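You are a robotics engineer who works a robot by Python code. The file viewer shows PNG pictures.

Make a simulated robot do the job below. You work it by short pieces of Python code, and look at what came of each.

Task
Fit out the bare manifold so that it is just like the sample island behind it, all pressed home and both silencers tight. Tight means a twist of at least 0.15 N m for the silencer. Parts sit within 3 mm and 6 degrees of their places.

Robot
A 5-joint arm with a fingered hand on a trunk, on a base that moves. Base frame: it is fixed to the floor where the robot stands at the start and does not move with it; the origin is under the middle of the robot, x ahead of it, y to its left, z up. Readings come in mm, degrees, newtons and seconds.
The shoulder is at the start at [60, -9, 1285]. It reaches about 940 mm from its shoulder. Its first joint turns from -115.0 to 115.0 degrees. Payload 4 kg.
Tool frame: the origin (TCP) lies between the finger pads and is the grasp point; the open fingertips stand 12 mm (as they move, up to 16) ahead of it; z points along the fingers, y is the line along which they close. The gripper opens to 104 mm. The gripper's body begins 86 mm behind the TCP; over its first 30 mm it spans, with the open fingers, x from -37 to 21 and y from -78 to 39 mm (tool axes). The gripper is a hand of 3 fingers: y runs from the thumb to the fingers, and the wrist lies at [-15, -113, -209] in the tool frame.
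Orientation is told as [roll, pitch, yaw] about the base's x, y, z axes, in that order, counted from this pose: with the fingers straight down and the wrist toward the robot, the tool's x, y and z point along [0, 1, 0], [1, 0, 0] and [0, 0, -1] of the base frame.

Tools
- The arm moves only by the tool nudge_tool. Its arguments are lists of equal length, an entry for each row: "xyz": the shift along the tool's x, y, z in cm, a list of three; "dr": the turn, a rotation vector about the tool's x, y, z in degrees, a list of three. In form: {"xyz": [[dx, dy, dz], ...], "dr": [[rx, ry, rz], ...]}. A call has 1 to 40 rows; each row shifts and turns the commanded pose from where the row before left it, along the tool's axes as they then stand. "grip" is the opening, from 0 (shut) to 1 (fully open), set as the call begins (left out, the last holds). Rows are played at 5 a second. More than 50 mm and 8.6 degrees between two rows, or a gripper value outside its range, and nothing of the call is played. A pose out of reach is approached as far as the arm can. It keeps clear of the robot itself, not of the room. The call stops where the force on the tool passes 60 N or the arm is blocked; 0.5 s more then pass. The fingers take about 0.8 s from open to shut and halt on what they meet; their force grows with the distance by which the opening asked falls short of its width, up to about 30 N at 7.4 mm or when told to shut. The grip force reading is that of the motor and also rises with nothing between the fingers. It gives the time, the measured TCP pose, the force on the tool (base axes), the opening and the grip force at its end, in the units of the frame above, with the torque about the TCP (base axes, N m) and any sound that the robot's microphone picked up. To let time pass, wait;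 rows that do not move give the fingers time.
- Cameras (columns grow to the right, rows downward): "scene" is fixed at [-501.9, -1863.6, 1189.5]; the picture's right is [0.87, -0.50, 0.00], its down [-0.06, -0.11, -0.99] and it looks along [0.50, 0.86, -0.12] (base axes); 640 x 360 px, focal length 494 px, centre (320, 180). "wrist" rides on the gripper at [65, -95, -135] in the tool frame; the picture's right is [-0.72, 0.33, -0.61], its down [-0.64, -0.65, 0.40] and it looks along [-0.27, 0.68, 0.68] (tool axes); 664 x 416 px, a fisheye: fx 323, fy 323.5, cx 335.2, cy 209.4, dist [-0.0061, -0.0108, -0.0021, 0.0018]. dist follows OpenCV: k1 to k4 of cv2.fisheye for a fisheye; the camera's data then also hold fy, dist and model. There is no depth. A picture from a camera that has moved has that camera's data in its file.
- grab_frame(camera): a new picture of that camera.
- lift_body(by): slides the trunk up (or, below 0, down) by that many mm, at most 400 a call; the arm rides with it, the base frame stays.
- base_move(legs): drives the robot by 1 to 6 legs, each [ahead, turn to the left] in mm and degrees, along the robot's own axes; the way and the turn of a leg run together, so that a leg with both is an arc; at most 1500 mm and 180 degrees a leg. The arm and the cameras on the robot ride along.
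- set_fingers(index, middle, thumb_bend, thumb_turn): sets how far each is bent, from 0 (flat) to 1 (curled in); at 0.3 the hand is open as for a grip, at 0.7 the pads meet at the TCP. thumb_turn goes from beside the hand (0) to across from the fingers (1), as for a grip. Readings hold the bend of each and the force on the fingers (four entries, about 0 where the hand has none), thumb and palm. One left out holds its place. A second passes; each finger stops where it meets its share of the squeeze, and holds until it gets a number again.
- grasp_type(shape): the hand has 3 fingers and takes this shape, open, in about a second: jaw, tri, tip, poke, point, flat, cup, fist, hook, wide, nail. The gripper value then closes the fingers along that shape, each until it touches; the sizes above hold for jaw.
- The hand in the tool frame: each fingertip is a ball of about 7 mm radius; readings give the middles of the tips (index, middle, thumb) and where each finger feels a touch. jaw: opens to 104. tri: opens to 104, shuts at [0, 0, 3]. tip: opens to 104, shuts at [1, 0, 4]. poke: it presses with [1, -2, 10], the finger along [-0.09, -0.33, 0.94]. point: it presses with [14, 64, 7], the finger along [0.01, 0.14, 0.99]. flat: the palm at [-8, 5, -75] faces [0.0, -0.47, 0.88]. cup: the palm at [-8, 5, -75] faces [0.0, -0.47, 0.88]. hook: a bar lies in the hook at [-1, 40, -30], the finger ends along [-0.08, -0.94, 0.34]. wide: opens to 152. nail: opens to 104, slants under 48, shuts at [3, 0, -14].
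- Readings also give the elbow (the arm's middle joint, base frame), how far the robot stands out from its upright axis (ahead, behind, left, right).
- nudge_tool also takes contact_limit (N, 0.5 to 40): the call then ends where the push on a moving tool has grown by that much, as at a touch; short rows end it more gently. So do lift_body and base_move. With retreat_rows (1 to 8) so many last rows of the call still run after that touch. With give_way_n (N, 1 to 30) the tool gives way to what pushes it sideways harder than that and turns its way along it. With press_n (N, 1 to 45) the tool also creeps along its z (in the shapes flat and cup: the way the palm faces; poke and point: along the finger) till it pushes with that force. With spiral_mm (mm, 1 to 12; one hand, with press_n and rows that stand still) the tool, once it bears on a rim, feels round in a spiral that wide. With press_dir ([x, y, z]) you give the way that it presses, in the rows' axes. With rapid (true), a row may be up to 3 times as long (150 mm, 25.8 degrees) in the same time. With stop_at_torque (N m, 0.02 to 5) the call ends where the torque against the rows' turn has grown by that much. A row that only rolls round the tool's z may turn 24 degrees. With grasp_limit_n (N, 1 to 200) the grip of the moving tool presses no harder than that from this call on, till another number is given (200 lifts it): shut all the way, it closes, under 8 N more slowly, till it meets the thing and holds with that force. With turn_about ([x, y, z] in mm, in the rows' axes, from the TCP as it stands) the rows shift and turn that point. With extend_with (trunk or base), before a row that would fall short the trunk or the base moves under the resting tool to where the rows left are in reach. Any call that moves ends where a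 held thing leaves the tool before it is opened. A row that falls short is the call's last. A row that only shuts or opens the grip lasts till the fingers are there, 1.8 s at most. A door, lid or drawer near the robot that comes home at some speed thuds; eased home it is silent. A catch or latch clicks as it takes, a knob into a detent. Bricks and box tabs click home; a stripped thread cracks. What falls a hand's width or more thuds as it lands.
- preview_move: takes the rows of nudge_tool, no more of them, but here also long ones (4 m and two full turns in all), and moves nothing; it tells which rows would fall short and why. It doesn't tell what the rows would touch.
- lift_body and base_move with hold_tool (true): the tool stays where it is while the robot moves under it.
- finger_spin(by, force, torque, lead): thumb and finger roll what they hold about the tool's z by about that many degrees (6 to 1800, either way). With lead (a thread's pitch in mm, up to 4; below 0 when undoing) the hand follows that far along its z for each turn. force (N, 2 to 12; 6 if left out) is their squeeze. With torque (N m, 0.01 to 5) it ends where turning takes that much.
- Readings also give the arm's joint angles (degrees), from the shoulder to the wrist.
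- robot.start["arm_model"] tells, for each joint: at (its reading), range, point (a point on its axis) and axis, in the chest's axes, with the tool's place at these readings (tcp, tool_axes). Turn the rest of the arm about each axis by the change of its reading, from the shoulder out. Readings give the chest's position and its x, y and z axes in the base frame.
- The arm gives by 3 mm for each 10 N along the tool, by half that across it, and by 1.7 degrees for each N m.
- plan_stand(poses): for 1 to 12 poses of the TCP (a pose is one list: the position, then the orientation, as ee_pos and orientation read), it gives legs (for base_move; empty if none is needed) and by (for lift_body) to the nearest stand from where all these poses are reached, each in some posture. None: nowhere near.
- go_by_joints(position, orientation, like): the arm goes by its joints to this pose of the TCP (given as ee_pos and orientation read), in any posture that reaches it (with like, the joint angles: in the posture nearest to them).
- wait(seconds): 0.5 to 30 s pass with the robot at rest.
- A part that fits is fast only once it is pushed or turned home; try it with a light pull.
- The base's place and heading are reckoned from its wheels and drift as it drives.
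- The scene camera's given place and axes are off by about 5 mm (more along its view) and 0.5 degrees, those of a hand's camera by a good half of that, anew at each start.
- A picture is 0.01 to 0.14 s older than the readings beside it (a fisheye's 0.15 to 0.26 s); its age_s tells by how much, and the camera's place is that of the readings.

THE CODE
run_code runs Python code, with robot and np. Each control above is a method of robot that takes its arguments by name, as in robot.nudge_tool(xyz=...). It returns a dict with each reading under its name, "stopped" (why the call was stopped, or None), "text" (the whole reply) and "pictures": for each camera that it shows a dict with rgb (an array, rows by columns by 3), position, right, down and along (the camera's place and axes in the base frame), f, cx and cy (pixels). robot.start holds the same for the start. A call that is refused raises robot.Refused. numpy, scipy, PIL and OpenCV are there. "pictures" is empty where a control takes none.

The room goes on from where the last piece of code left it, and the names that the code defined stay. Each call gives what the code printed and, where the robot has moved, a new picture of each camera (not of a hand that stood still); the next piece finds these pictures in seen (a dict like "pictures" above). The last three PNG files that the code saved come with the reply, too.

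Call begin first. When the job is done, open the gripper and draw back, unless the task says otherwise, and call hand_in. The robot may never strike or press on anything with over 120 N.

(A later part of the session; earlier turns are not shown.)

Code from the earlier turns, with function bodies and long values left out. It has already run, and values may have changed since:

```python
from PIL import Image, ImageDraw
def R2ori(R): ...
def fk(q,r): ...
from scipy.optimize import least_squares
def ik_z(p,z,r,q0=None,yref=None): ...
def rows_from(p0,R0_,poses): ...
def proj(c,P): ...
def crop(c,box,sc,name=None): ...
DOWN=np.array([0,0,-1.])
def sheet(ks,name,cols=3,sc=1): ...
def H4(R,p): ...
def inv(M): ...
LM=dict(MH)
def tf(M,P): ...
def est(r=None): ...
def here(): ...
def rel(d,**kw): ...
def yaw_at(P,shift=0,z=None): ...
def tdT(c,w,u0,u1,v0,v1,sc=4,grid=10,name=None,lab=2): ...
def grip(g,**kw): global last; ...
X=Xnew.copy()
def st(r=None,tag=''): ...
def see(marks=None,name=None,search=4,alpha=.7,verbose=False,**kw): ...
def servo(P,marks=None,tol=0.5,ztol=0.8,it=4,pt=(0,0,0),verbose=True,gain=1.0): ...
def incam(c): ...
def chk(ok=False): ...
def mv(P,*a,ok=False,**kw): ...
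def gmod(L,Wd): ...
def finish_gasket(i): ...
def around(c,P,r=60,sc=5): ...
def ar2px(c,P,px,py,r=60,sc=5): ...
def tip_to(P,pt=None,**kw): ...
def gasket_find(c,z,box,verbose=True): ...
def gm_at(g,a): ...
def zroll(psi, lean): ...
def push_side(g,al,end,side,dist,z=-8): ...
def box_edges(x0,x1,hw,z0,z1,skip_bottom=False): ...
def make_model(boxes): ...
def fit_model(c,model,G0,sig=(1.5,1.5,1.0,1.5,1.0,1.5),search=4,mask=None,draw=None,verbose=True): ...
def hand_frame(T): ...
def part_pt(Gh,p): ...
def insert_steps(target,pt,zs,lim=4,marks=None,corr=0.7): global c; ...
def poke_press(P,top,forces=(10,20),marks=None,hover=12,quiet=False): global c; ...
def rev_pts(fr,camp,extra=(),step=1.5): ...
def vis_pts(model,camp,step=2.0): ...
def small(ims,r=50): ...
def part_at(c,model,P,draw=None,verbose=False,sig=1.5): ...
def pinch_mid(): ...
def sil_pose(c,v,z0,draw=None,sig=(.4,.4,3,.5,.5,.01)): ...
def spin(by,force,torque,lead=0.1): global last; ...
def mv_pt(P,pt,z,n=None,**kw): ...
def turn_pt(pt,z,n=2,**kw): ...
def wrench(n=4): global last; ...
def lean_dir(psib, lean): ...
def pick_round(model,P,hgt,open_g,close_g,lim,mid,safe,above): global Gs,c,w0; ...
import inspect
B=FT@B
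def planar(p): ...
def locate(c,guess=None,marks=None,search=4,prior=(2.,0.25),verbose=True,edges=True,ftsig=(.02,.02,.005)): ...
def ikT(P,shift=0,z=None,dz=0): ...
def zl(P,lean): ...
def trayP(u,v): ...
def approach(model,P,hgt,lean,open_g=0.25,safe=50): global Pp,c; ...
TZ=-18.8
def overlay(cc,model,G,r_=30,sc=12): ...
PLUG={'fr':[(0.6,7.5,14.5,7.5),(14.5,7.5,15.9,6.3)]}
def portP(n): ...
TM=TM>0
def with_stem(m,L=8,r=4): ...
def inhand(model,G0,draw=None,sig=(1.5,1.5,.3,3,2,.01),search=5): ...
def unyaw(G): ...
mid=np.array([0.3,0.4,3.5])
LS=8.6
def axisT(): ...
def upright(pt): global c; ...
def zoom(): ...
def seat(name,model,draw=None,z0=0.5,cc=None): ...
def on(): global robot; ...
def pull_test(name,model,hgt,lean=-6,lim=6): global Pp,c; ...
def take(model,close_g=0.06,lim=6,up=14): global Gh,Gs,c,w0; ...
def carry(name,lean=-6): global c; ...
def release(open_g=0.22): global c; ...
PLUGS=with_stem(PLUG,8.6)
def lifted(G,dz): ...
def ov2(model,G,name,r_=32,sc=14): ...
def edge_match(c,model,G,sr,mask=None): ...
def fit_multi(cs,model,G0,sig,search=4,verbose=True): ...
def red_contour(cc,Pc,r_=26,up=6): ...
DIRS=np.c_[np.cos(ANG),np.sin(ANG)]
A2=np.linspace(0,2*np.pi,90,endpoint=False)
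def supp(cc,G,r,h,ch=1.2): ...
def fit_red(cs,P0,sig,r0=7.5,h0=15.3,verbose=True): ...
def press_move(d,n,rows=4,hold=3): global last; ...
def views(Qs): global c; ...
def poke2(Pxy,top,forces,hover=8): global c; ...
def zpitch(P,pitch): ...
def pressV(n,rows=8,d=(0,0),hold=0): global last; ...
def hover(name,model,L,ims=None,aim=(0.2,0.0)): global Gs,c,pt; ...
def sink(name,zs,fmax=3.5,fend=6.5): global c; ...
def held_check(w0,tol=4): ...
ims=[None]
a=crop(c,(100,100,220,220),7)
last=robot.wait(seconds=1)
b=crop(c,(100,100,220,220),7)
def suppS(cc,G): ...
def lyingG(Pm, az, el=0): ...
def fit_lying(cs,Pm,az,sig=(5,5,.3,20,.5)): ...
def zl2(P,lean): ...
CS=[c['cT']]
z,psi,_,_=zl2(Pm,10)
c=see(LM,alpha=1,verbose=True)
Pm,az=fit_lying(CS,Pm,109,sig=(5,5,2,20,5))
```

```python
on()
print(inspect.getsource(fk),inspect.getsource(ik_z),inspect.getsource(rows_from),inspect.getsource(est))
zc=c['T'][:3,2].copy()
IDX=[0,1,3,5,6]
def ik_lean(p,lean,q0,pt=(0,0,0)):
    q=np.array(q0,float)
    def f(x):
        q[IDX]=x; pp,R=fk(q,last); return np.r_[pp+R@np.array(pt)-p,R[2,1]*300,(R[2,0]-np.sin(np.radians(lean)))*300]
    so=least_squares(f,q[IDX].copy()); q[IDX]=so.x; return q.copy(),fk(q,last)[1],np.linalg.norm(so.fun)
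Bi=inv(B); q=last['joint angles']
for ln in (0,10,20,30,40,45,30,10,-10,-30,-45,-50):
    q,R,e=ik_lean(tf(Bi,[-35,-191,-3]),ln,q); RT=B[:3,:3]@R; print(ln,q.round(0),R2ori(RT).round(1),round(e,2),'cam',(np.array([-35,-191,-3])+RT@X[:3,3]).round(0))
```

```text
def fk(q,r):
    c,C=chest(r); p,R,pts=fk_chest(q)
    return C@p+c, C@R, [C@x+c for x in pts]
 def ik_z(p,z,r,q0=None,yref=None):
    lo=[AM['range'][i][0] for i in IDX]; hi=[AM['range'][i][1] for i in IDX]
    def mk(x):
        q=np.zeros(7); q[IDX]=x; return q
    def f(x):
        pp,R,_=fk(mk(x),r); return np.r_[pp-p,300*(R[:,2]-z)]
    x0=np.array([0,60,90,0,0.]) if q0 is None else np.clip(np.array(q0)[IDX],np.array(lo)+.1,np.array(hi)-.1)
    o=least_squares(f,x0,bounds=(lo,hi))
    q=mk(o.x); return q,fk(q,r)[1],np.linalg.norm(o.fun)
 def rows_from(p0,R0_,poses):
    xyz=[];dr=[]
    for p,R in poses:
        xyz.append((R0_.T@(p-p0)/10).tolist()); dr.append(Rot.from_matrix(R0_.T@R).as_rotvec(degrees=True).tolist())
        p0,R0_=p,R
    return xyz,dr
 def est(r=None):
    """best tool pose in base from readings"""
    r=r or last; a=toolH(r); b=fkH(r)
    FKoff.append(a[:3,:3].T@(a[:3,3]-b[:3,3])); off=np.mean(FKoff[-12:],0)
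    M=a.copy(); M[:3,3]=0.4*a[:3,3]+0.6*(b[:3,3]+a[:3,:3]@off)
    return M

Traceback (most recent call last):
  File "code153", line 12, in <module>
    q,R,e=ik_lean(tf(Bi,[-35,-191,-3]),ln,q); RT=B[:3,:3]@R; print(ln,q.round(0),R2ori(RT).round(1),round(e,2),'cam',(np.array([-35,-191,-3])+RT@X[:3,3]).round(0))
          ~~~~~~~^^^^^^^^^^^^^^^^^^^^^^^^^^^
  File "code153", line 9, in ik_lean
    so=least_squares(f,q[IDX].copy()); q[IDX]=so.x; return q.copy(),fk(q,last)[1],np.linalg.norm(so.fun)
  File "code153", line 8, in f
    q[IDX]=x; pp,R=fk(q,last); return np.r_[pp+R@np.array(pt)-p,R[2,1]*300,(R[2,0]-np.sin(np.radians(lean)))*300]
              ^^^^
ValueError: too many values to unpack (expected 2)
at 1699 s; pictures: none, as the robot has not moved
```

```python
on()
def ik_lean(p,lean,q0,pt=(0,0,0)):
    q=np.array(q0,float)
    def f(x):
        q[IDX]=x; pp,R,_=fk(q,last); return np.r_[pp+R@np.array(pt)-p,R[2,1]*300,(R[2,0]-np.sin(np.radians(lean)))*300]
    so=least_squares(f,q[IDX].copy()); q[IDX]=so.x; return q.copy(),fk(q,last)[1],np.linalg.norm(so.fun)
Bi=inv(B); q=last['joint angles']
for ln in (0,10,20,30,40,45,30,10,-10,-30,-45,-50):
    q,R,e=ik_lean(tf(Bi,[-35,-191,-3]),ln,q); RT=B[:3,:3]@R; print(ln,q.round(0),'psi',np.degrees(np.arctan2(RT[1,1],RT[0,1])).round(1),round(e,2),'cam',(np.array([-35,-191,-3])+RT@X[:3,3]).round(0))
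print(np.round(c['T'][:3,:3],3), np.round(here()[:3,:3],3), np.round(B[:3,:3]@fk(last['joint angles'],last)[1],3))
```

```text
0 [ 66.  64.   0.  90.   0. -11.  -0.] psi 26.0 0.0 cam [-154. -173.  137.]
10 [ 67.  64.   0.  92.   0. -14.  16.] psi 12.1 0.0 cam [-141. -170.  146.]
20 [ 68.  65.   0.  95.   0. -21.  31.] psi 0.1 0.0 cam [-134. -175.  152.]
30 [ 68.  66.   0.  98.   0. -30.  44.] psi -9.5 0.0 cam [-135. -185.  152.]
40 [ 68.  68.   0. 100.   0. -40.  54.] psi -16.6 0.0 cam [-141. -199.  148.]
45 [ 68.  70.   0. 100.   0. -46.  59.] psi -19.3 0.0 cam [-145. -206.  144.]
30 [ 68.  66.   0.  98.   0. -30.  44.] psi -9.5 0.0 cam [-135. -185.  152.]
10 [ 67.  64.   0.  92.   0. -14.  16.] psi 12.1 0.0 cam [-141. -170.  146.]
-10 [ 65.  64.   0.  91.   0. -13. -16.] psi 39.9 0.0 cam [-170. -185.  123.]
-30 [ 64.  64.   0.  96.   0. -27. -44.] psi 62.2 0.0 cam [-195. -219.   84.]
-45 [ 63.  67.   0. 100.   0. -42. -59.] psi 72.6 0.0 cam [-205. -242.   47.]
-50 [ 63.  69.   0. 100.   0. -48. -63.] psi 75.1 0.0 cam [-206. -248.   34.]
[[-0.332  0.937 -0.105]
 [ 0.936  0.342  0.088]
 [ 0.118 -0.069 -0.991]] [[-0.331  0.937 -0.109]
 [ 0.935  0.342  0.092]
 [ 0.123 -0.071 -0.99 ]] [[-0.331  0.937 -0.109]
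 [ 0.936  0.341  0.09 ]
 [ 0.121 -0.072 -0.99 ]]
at 1699 s; pictures: none, as the robot has not moved
```

```python
on()
def mvL(P,lean,pt=None,step=12,ok=False,dl=3.5,**kw):
    global last,zc
    pt=mid if pt is None else np.array(pt); Bi=inv(B); E=est(); q=np.array(last['joint angles'],float); p0,R0_=E[:3,3],fk(q,last)[1]; off=fk(q,last)[0]-p0
    pa=p0+R0_@pt; pb=tf(Bi,P); l0=np.degrees(np.arcsin(R0_[2,0])); y0=R0_[2,1]
    m=int(max(1,np.ceil(np.linalg.norm(pb-pa)/step),np.ceil(abs(lean-l0)/dl),np.ceil(abs(y0)/.05))); ps=[]
    for t in np.linspace(0,1,m+1)[1:]:
        PP=(1-t)*pa+t*pb; ln=(1-t)*l0+t*lean
        def f(x):
            q[IDX]=x; pp,R,_=fk(q,last); return np.r_[pp+R@pt-PP-off,(R[2,1]-(1-t)*y0)*300,(R[2,0]-np.sin(np.radians(ln)))*300]
        so=least_squares(f,q[IDX].copy()); q[IDX]=so.x; assert np.linalg.norm(so.fun)<.5 and q[3]>14,q
        R=fk(q,last)[1]; ps.append((PP-R@pt,R))
    xyz,dr=rows_from(p0,R0_,ps); last=robot.nudge_tool(xyz=xyz,dr=dr,**kw)
    zc=B[:3,:3]@(ps[-1][1][:,2] if not last['stopped'] else est()[:3,2])
    if last['stopped']: st()
    chk(ok); return last
def psi_now(): R=c['T'][:3,:3]; return np.degrees([np.arctan2(R[1,1],R[0,1]),np.arcsin(R[2,0]),np.arcsin(R[2,1])]).round(1)
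G=fit_multi(CS[:2],PLUGS,lyingG([-101.3,-167,-10.95],108.5),(.2,2,2,5,.3,.01)); print(tf(G,[0,0,10]).round(2),G[:3,2].round(3))
Pm,az=fit_lying(CS[:2],[-101.3,-167,-10.95],108.5,sig=(5,5,.1,20,.3))
Pm=(Pm+tf(G,[0,0,10]))/2; print(Pm)
mvL(Pm+[0,0,22],9); grip(0.25); c=servo(Pm+[0,0,18],LM,pt=mid,tol=.6,ztol=2,verbose=False); print(psi_now())
tip_to(Pm+[0,0,3],pt=mid,step=3,contact_limit=3); c=servo(Pm+[0,0,2],LM,pt=mid,tol=.45,ztol=.8,gain=.7)
F0z=wrench(2)[0]
for k in range(6):
    rel([0,0,-0.6],hold=3); F=B[:3,:3]@np.array(last['mean force'])-F0z; c=see(LM); print((tf(c['T'],mid)-Pm).round(2),F.round(1),last.get('touch'))
    if F[2]>0.7 or tf(c['T'],mid)[2]<Pm[2]+0.1: break
sheet([overlay(c['cT'],PLUGS,lyingG(Pm,az),r_=45,sc=9)],'a.png',1)
```

```text
multi [-104.31, -158.27, -10.7, 56.62, 76.68, -56.45] med px 0.37 sd [0.16, 0.11, 0.06, 0.45, 0.27, 0.01]
[-101.37 -167.83  -10.73] [ 0.294 -0.956 -0.003]
lying [-101.51 -167.42  -10.64] az 107.1 el 0.3 rms px 0.78
[-101.44339437 -167.62332313  -10.68581356]
[18.5  8.7  0.6]
  servo n 3 err [-0.01  0.21  0.18] ori [ 8.82 -0.36 18.55]
[ 0.04 -0.18  1.97] [-0.2 -0.2  0.3] None
[ 0.05 -0.17  1.94] [ 0.  -0.3  0.3] None
[ 0.01 -0.25  1.4 ] [-0.3 -0.1  1.8] [None, None, [-6.1, -22.6, 12.1]]
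at 1709 s; pictures: scene, wrist, a.png
```

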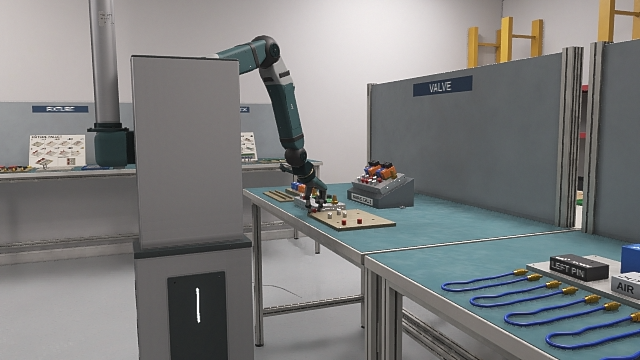

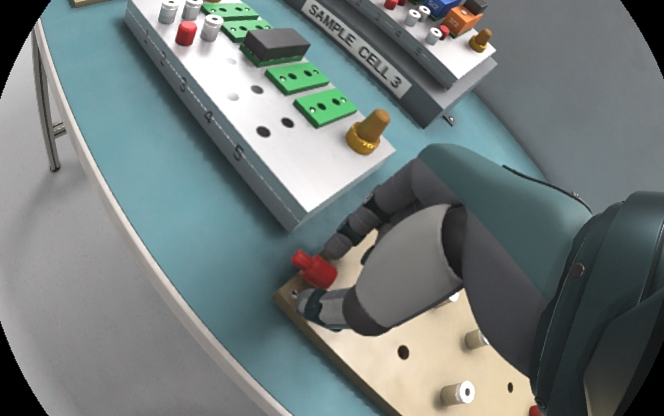

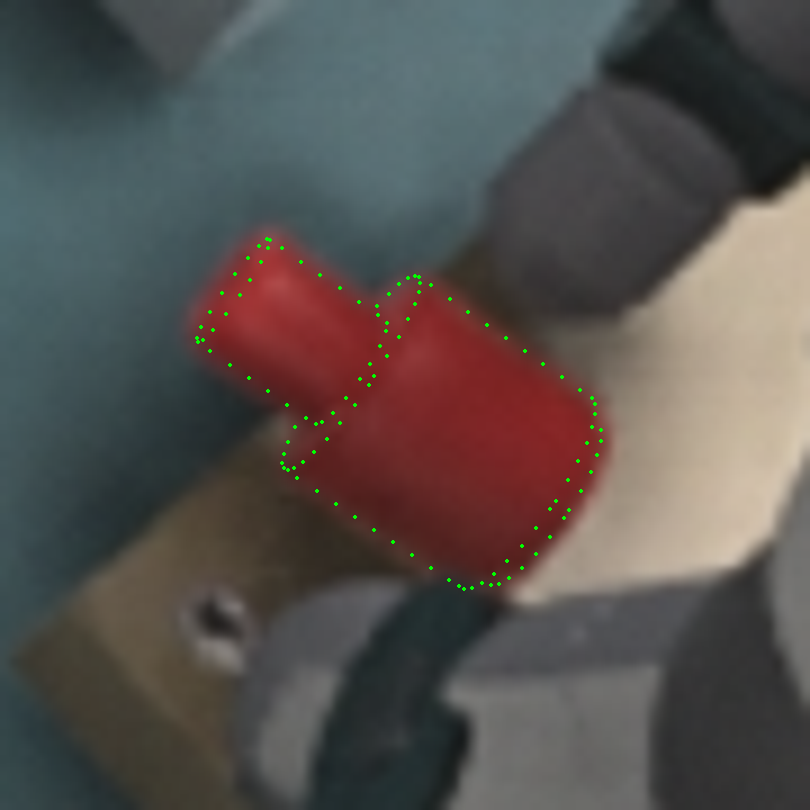

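```python
on()
Gh=inv(hand_frame(c['T']))@lyingG(Pm,az)
grip(0.06,grasp_limit_n=4); st(); w0=last['gripper_width']; c=see(LM); ims=[overlay(incam(c),PLUGS,Gh,r_=40,sc=9)]; print((tf(c['T'],mid)-Pm).round(2))
rel([0,0,4],step=1); st(); c=see(LM); ims.append(overlay(incam(c),PLUGS,Gh,r_=40,sc=9)); sheet(ims,'a.png',2)
```

```text
pos [-101.3 -169.    -6. ] ori [ 8.9 -0.5 18.5] F [-0.5  0.3  1.8] w 10.3 gf 4.0 ff [3.6, 0.1, 0.1, 0.1, 5.2, 0.0]  {'touch': [[0.5, 6.0, 3.4], None, [-2.0, -12.5, 5.7]]}
[ 0.08 -0.26  1.34]
 pos [-101.8 -168.4   -1.5] ori [ 9.  -0.5 18.5] F [-0.4  0.   0.4] w 9.3 gf 2.5 ff [3.2, 0.1, 0.1, 0.1, 3.3, 0.1]  {'touch': [[0.8, 6.3, 3.3], None, [-0.1, -9.1, 2.8]]}
at 1712 s; pictures: scene, wrist, a.png
```

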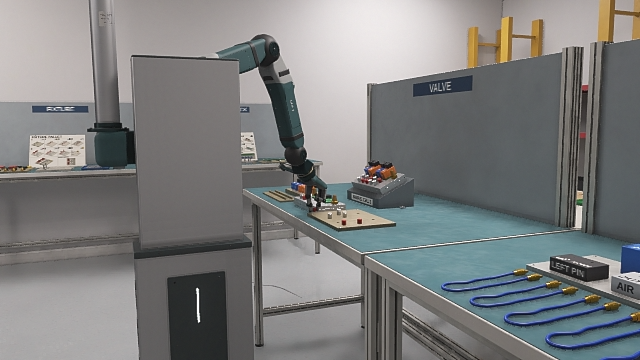

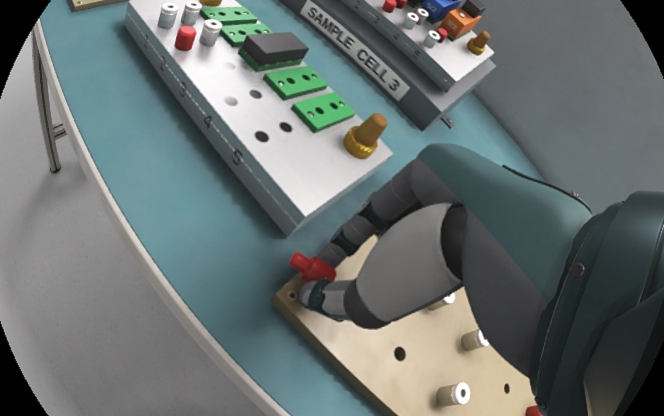

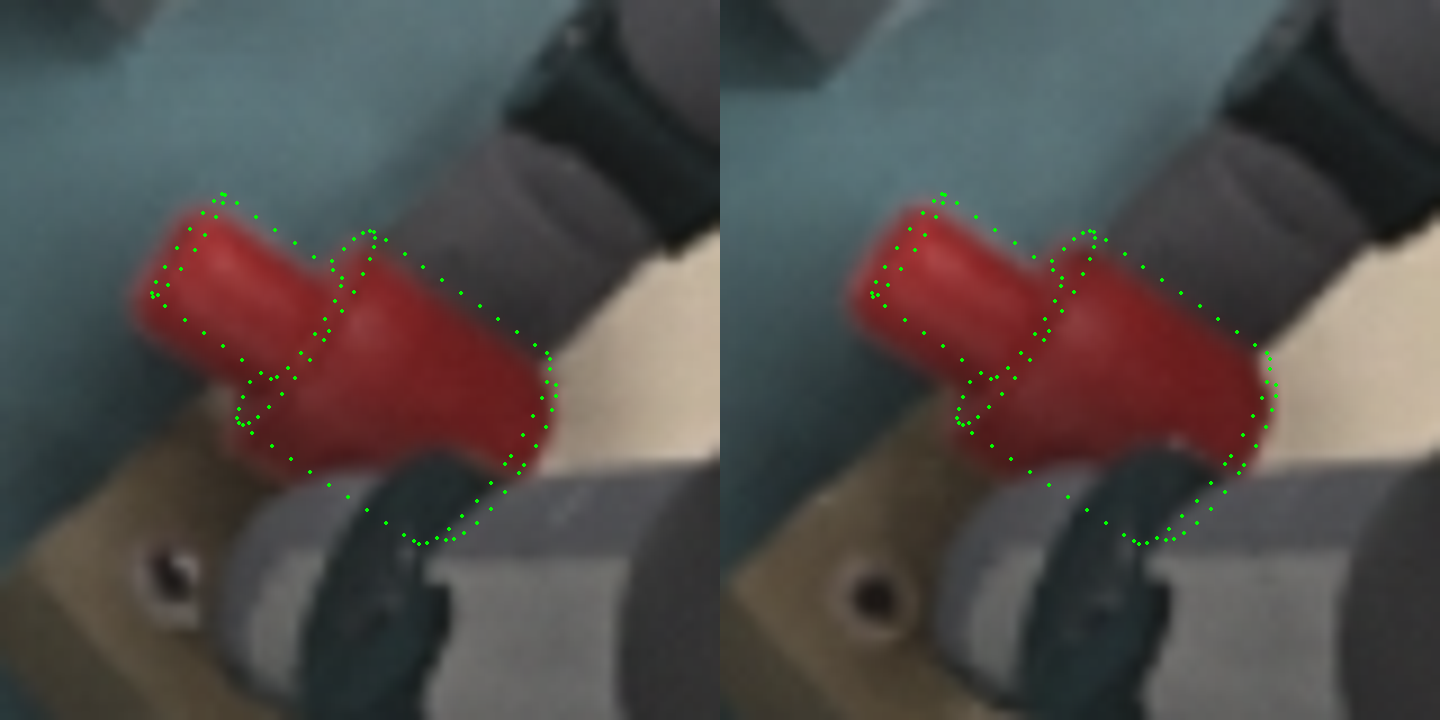

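```python
on()
Gs=fit_model(incam(c),PLUGS,Gh,sig=(.3,1.5,1.5,4,4,.01),search=4,mask=TM); print('pinch',part_pt(Gs,[0,0,10]).round(2),'tip',part_pt(Gs,[0,0,-8.6]).round(2))
mvL([-30,-200,-5.5],9,step=4); held_check(w0); c=see(LM,alpha=1); ims=[overlay(incam(c),PLUGS,Gs,r_=40,sc=8)]
for ln,z in ((-10,-2),(-30,3.5),(-50,8)):
    mvL([-27,-195,z],ln,step=4,dl=2.5); held_check(w0); c=see(LM,alpha=1,verbose=True); print(psi_now()); ims.append(overlay(incam(c),PLUGS,Gs,r_=40,sc=8))
sheet(ims,'a.png',2); print(c['res'])
```

```text
fit [-0.62, 10.33, -6.37, 63.02, 63.65, -73.23] n 78 / 129 med px 0.41 sd [0.29, 0.22, 0.11, 0.77, 0.9, 0.01]
pinch [ 0.42 -0.61  4.96] tip [18.84 -0.64  7.58]
loc n 2 edges ['mB', 'mF', 'mR', 'tL', 'tF', 'tB'] med 0.05 pos [ -28.59 -195.92    1.19] ori [-10.21   0.17  39.34] corr [ 0.49 -0.23  0.38 -0.08 -0.23 -0.14  0.    0.    0.  ] sd [0.08 0.07 0.16]
[ 39.3 -10.2  -0.2]
loc n 5 edges ['mF', 'mR', 'tL', 'tF'] med 0.04 pos [ -28.09 -194.31    7.04] ori [-30.09  -0.    61.21] corr [-0.05 -0.92  0.68 -0.27 -0.3  -0.03  0.    0.   -0.  ] sd [0.2  0.17 0.34]
[ 61.2 -30.1   0. ]
loc n 1 edges ['mF', 'mR', 'tL', 'tF'] med 0.04 pos [ -30.87 -196.03   11.94] ori [-50.61   0.41  74.26] corr [-0.6  -0.83  1.26 -0.46 -0.51 -0.34 -0.    0.   -0.  ] sd [0.36 0.34 0.29]
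[ 74.3 -50.6  -0.4]
{'r5': [-0.3, 0.15], 'mF': (0.14, 12), 'mR': (-0.44, 11), 'tL': (0.07, 20), 'tF': (-0.0, 18)}
at 1725 s; pictures: scene, wrist, a.png
```

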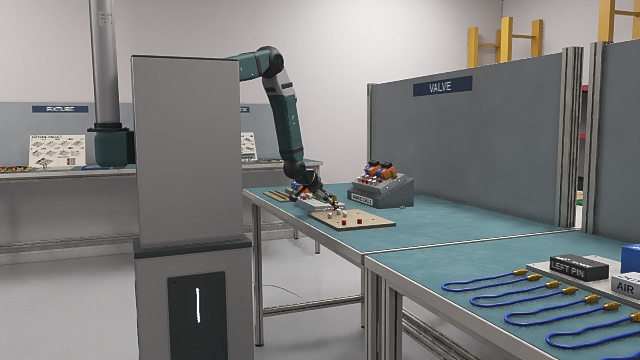

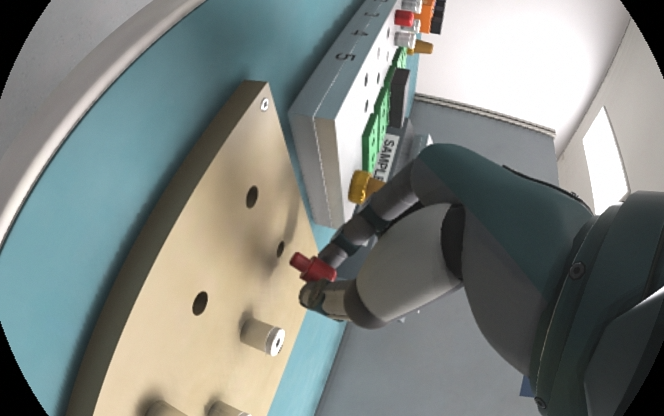

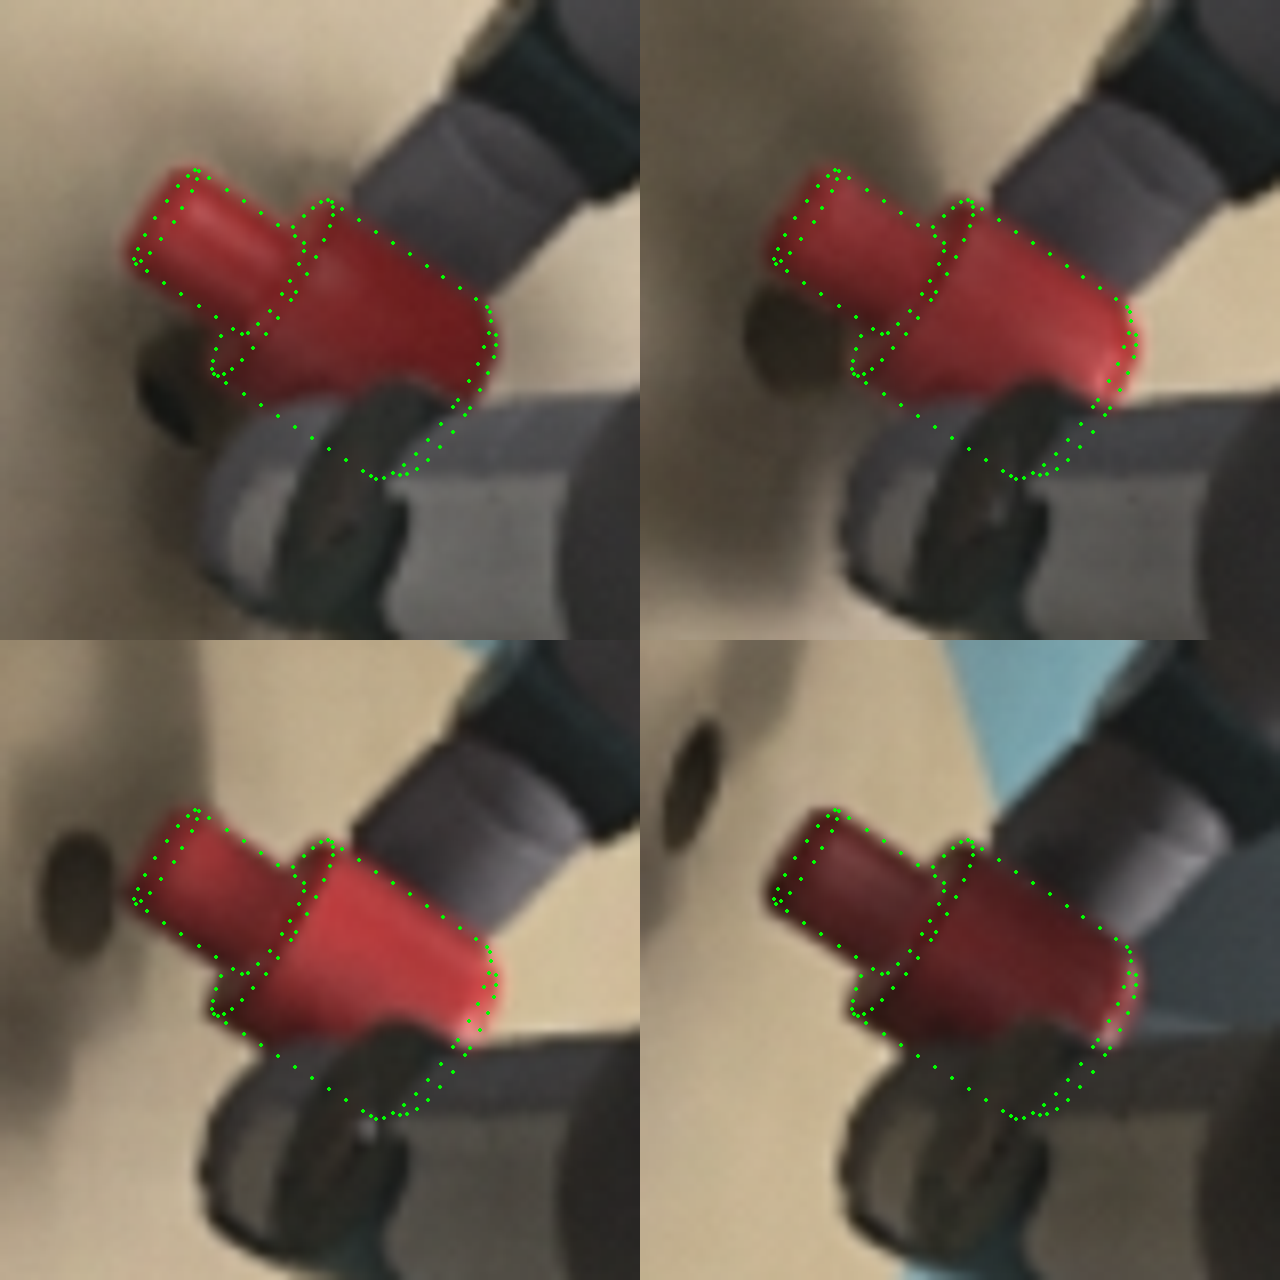

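```python
on()
TH={'tA':(-90.9,-192.2,-18.4,5),'tB':(-35.8,-191.5,-18.4,5),'tC':(-90.1,-242.4,-18.4,5)}
c=see({**LM,**TH},alpha=1,verbose=True); print(c['res'])
TH2={k:v for k,v in TH.items() if k!='tB'}; MK={**TH2}
PLUGS=with_stem(PLUG,9.3); Gs=fit_model(incam(c),PLUGS,Gs,sig=(.2,1.5,1.5,4,4,.01),search=3,mask=TM); pt=part_pt(Gs,[0,0,-9.3]); print(pt)
H=np.array(TH['tB'][:3]); xh=np.array([-np.sin(np.radians(psi_now()[0])),np.cos(np.radians(psi_now()[0])),0])
print('tip-H',(tf(c['T'],pt)-H).round(2),'axis',axisT().round(2))
def ovH(Gm,Hh,r_=40,sc=10,m=(305,262)):
    cc=incam(c); P_,D=vis_pts(PLUGS,tf(inv(Gm),cc['position'])); uv=proj(cc,tf(Gm,P_)); m=np.array(m); im=crop(cc,(m[0]-r_,m[1]-r_,m[0]+r_,m[1]+r_),sc); d=ImageDraw.Draw(im)
    for p in (uv-m+r_+.5)*sc: d.ellipse([p[0]-1.5,p[1]-1.5,p[0]+1.5,p[1]+1.5],fill=(0,255,0))
    a=np.linspace(0,6.283,40); uv=proj(c['cT'],Hh+np.c_[5*np.cos(a),5*np.sin(a),0*a])
    for p in (uv-m+r_+.5)*sc: d.ellipse([p[0]-1.5,p[1]-1.5,p[0]+1.5,p[1]+1.5],fill=(0,200,255))
    return im
ims=[ovH(Gs,H)]
c=servo(H+0.7*xh+[0,0,4.5],{**TH},tol=.45,ztol=.8,pt=pt,gain=.7); ims.append(ovH(Gs,H)); sheet(ims,'a.png',2); print(c['res'])
```

```text
loc n 4 edges ['mF', 'mR', 'tL', 'tF'] med 0.08 pos [ -30.17 -195.31   11.46] ori [-50.53   0.31  74.25] corr [ 0.71  0.92 -0.33 -0.35 -0.46 -0.01  0.    0.    0.  ] sd [0.18 0.09 0.13]
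{'r5': [-0.15, 0.14], 'tA': [0.28, 0.4], 'tB': [-0.11, -0.2], 'tC': [0.64, -0.03], 'mF': (0.07, 13), 'mR': (-0.68, 11), 'tL': (0.25, 20), 'tF': (0.05, 18)}
fit [-0.91, 10.52, -6.36, 62.41, 65.41, -71.51] n 83 / 128 med px 0.36 sd [0.19, 0.16, 0.09, 0.78, 0.93, 0.01]
[19.73984857 -1.22073182  7.50110112]
tip-H [-1.23 -3.26  9.86] axis [ 0.53 -0.11  0.84]
  servo n 3 err [ 0.77  3.42 -5.37] ori [-50.44   0.29  74.36]
  servo n 3 err [ 0.64  0.77 -1.35] ori [-50.42   0.73  74.92]
  servo n 2 err [ 0.54  0.95 -0.58] ori [-50.61   0.85  74.65]
  servo n 2 err [-0.87  0.31 -0.4 ] ori [-50.61   0.84  74.68]
  servo n 3 err [ 0.94  0.7  -0.04] ori [-50.2    0.87  74.86]
{'tA': [0.29, 0.99], 'tB': [-0.14, -0.06], 'tC': [0.85, -0.04], 'mF': (0.06, 10), 'mR': (-0.33, 8), 'tL': (0.4, 21), 'tF': (0.02, 17)}
at 1730 s; pictures: scene, wrist, a.png
```

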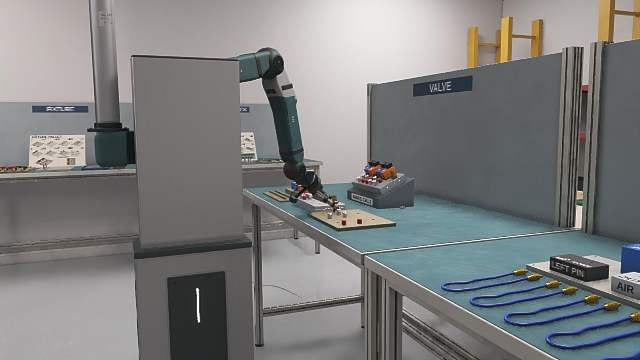

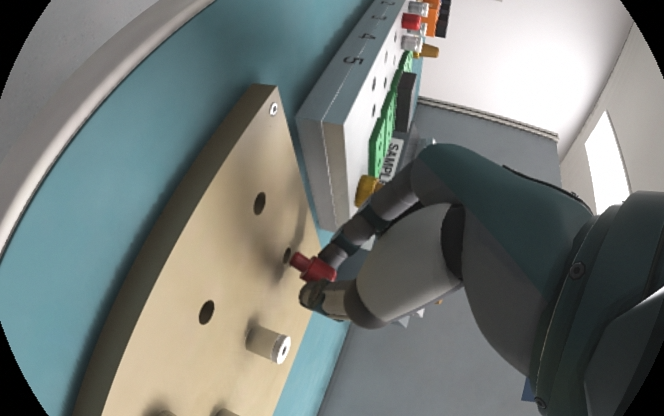

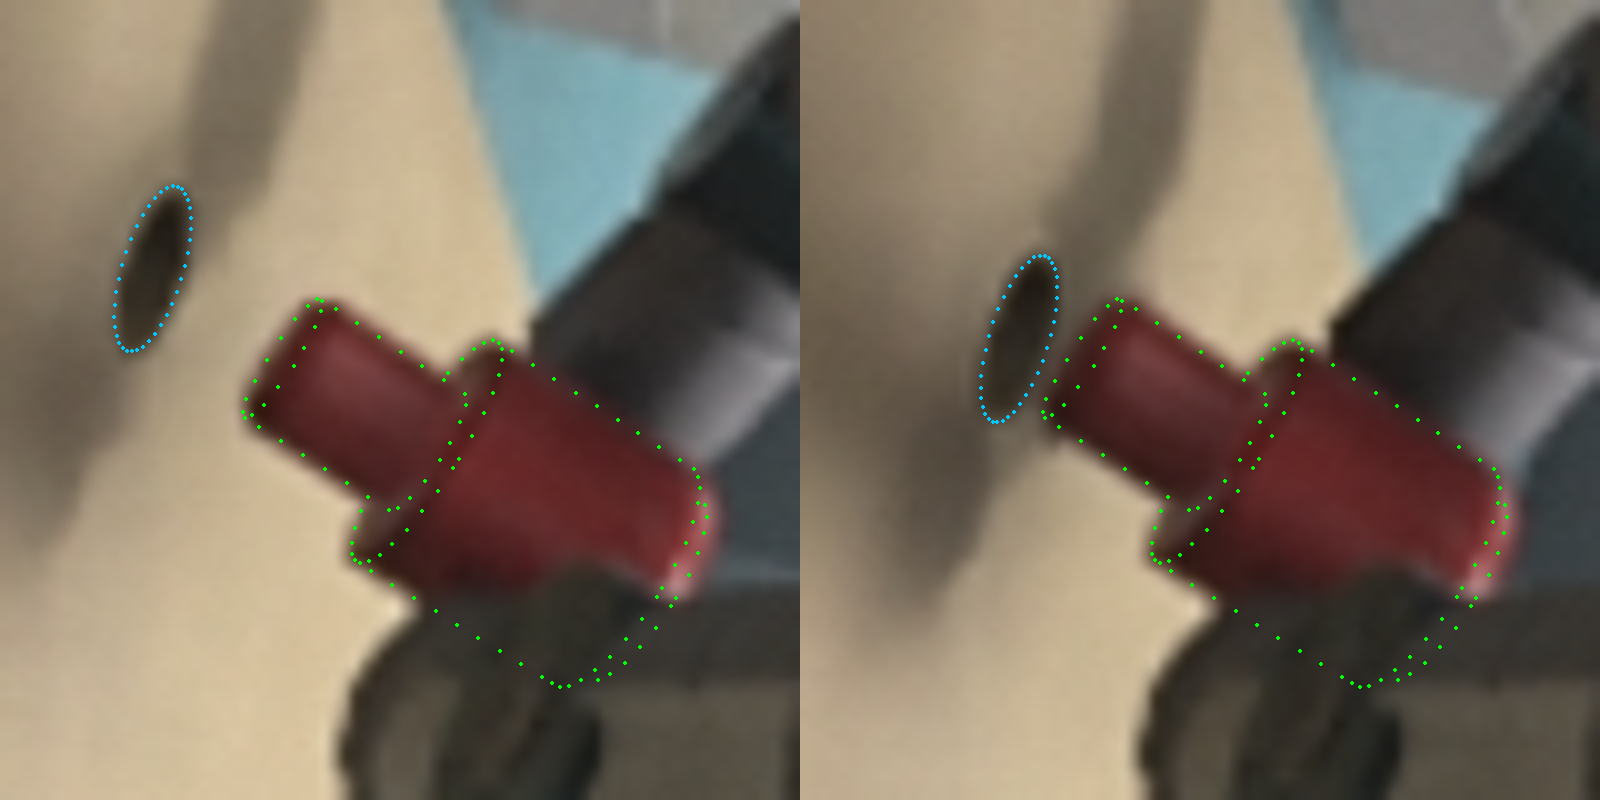

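```python
on()
F0z=wrench(2)[0]; aim=H+0.7*xh
for z in (2.5,1,-0.3,-1.5,-2.5):
    p=tf(c['T'],pt); e=(aim-p)[:2]*.6
    rel([e[0],e[1],H[2]+z-p[2]],step=1.0,hold=3); F=B[:3,:3]@np.array(last['mean force'])-F0z
    c=see(TH2); print((tf(c['T'],pt)-H).round(2),F.round(1),last['grip_force'])
    if np.linalg.norm(F)>1.3: break
sheet([ovH(Gs,H)],'a.png',1)
```

```text
[-0.36  0.33  2.14] [-0.1 -0.4  0.1] 3.1
[-0.42  0.35  1.15] [-0.1 -0.1  0.1] 3.5
[-0.6   0.4   0.06] [-0.1 -0.2  0.6] 2.4
[-1.2  -0.23 -1.85] [-0.7 -0.3  0.6] 3.1
[-1.22 -0.22 -1.84] [-0.6 -0.8  0.5] 2.9
at 1739 s; pictures: scene, wrist, a.png
```

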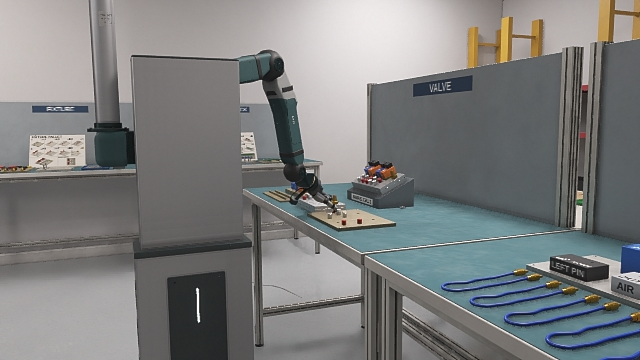

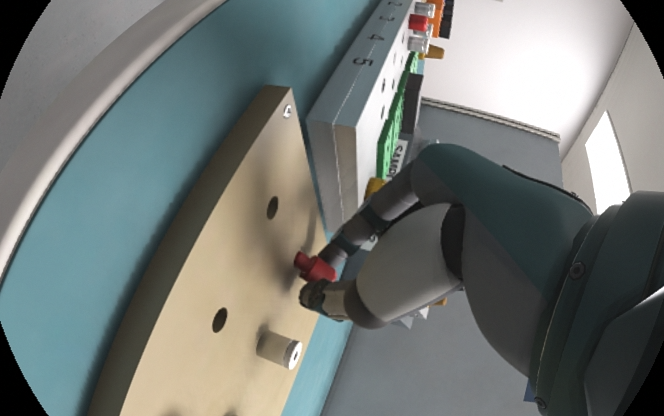

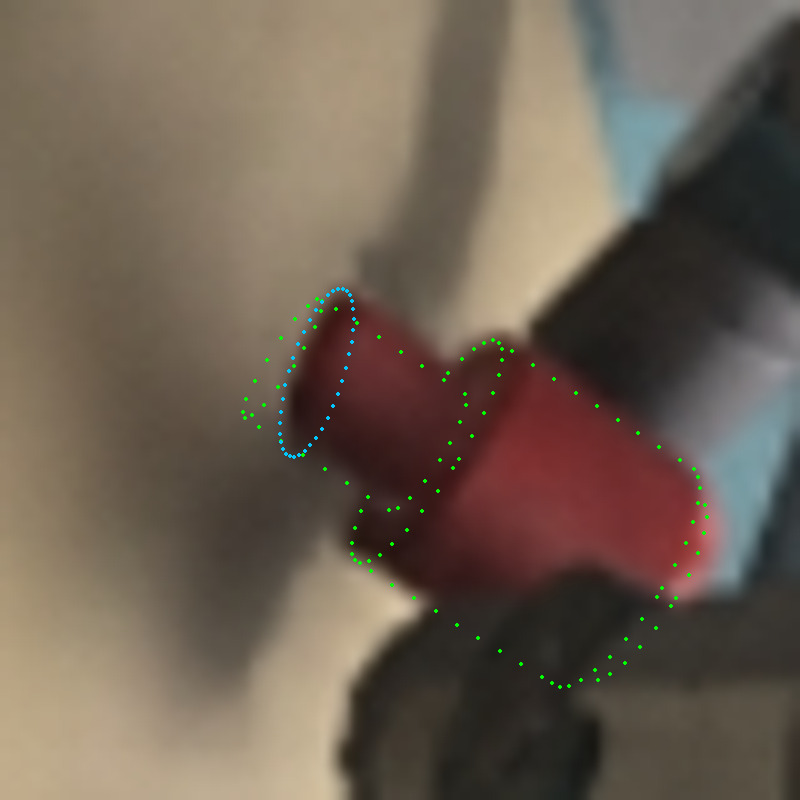

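```python
on()
pin=part_pt(Gs,[0,0,10]); ims=[]
for k in range(7):
    p=tf(c['T'],pin); e=(H-p)[:2]; d=np.linalg.norm(e)
    if d<0.8: break
    e=e/d*min(d,2.2)
    rel([e[0],e[1],0.15],step=0.7,hold=3); F=B[:3,:3]@np.array(last['mean force'])-F0z
    c=see(TH2); print((tf(c['T'],pin)-H).round(2),F.round(1),last['grip_force'],last['gripper_width']); ims.append(ovH(Gs,H,sc=6))
    if np.linalg.norm(F)>2.5 or last['grip_force']<1.5: break
while len(ims)%3: ims.append(ims[-1])
sheet(ims,'a.png',3)
```

```text
[ 8.1  -1.62 14.2 ] [-0.4 -0.3 -0.3] 3.2 9.3
[ 6.15 -0.66 14.29] [ 0.8 -0.5  0.5] 3.0 9.2
[ 3.64 -0.69 14.48] [ 0.7 -0.  -0.3] 2.8 9.2
[ 1.8   0.48 15.36] [ 0.6 -0.3 -0.2] 3.3 9.2
[ 0.61 -0.98 13.87] [ 0.8 -0.2  0.3] 2.8 9.2
[-0.48 -0.32 14.14] [ 0.8 -0.1  0.1] 3.3 9.2
at 1750 s; pictures: scene, wrist, a.png
```

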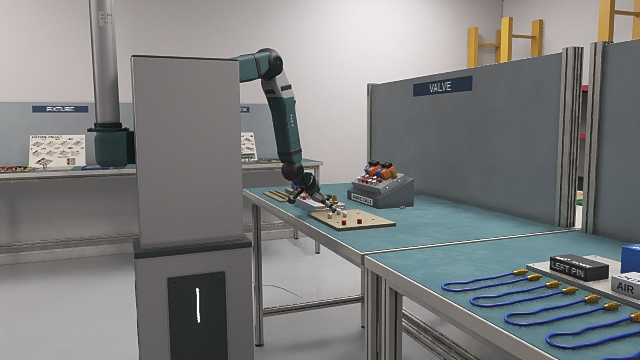

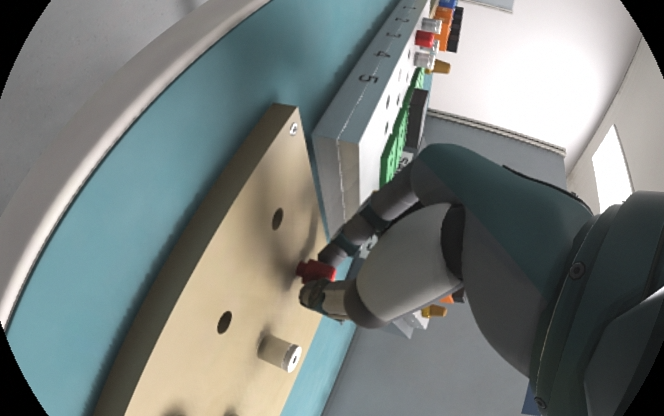

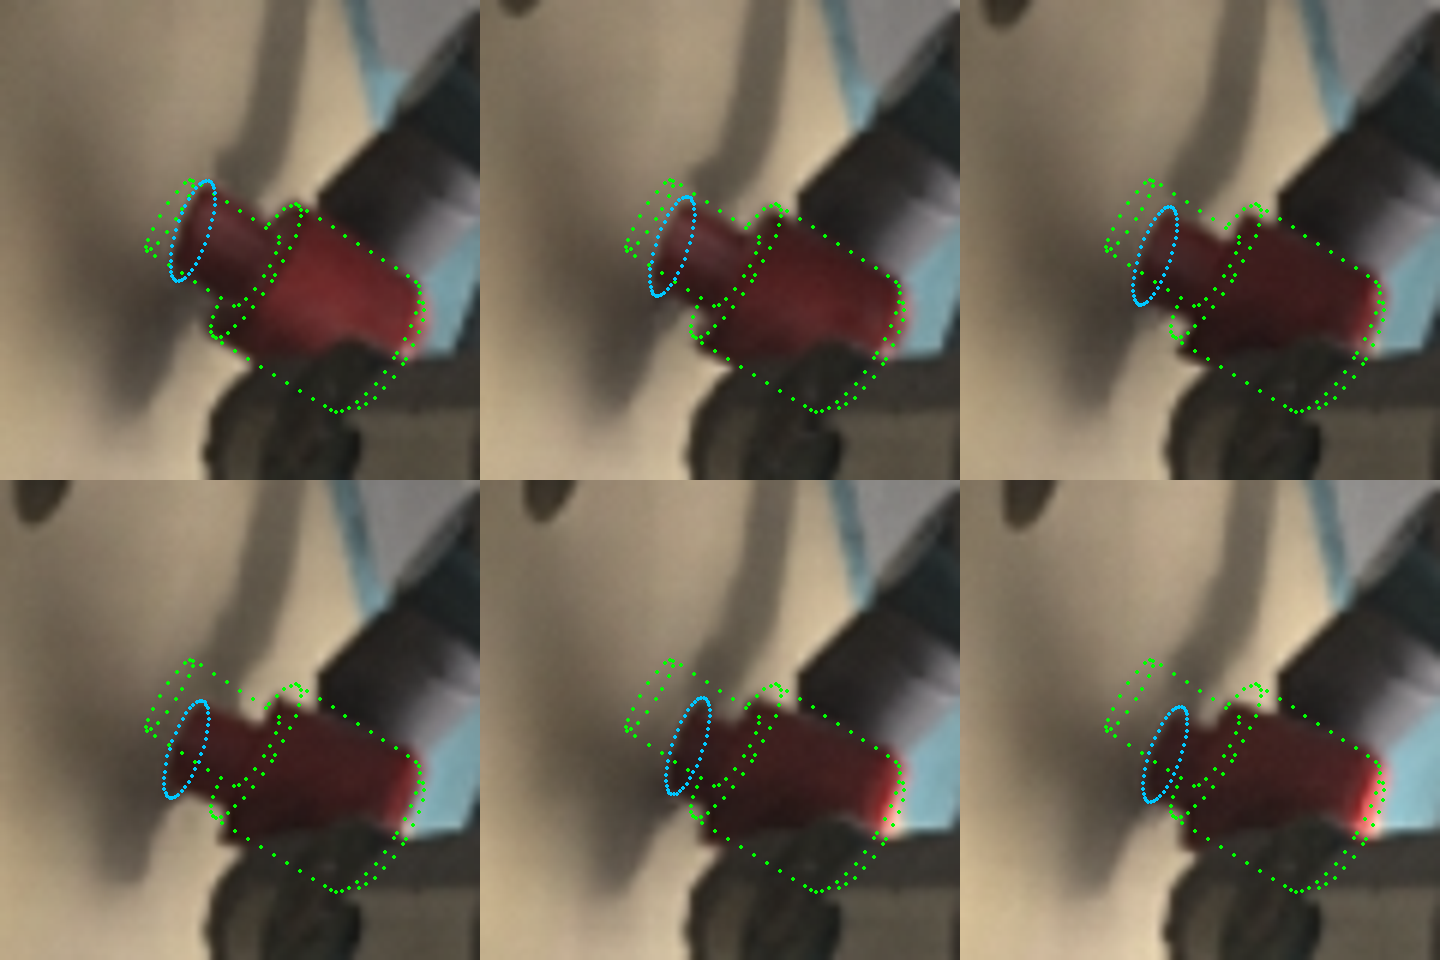

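```python
on()
rel([0.2,0.1,-1.2],step=.6,hold=3); F=B[:3,:3]@np.array(last['mean force'])-F0z; print(F.round(1))
grip(0.23); st(); c=see(TH2); ims=[ovH(Gs,H,sc=10)]
rel([0,0,2],ok=True); rel([0,0,25],step=3,ok=True); st()
mvL([-45,-215,45],-6,step=6); c=see(LM,alpha=1,verbose=True); print(psi_now())
G=fit_model(c['cT'],PLUG,H4(np.eye(3),[H[0],H[1],TZ]),sig=(.3,.3,3,1,1,.01),draw=ims); sheet(ims,'a.png',2)
```

```text
[ 0.5  0.1 -0.2]
 pos [ -39.6 -190.7   -1.9] ori [-50.    2.5  76.3] F [ 0.1  0.  -0.1] w 22.1 gf 0.1 ff [0.0, 0.0, 0.0, 0.1, 0.1, 0.0]  
 pos [ -40.9 -189.2   25. ] ori [-50.    2.5  76.3] F [0.7 0.5 0. ] w 22.0 gf 0.2 ff [0.0, 0.0, 0.1, 0.1, 0.0, 0.1]  
loc n 6 edges ['mB', 'mF', 'mR', 'tL', 'tF', 'tB'] med 0.03 pos [ -43.7  -213.86   48.85] ori [-6.28 -0.1  33.07] corr [ 1.63  0.6  -1.41 -0.24 -0.15  0.45 -0.    0.    0.  ] sd [0.11 0.1  0.22]
[33.1 -6.3  0.1]
fit [-35.96, -191.58, -18.04, 0.59, 1.07, 0.0] n 122 / 126 med px 0.2 sd [0.28, 0.11, 0.42, 0.53, 0.6, 0.01]
at 1759 s; pictures: scene, wrist, a.png
```

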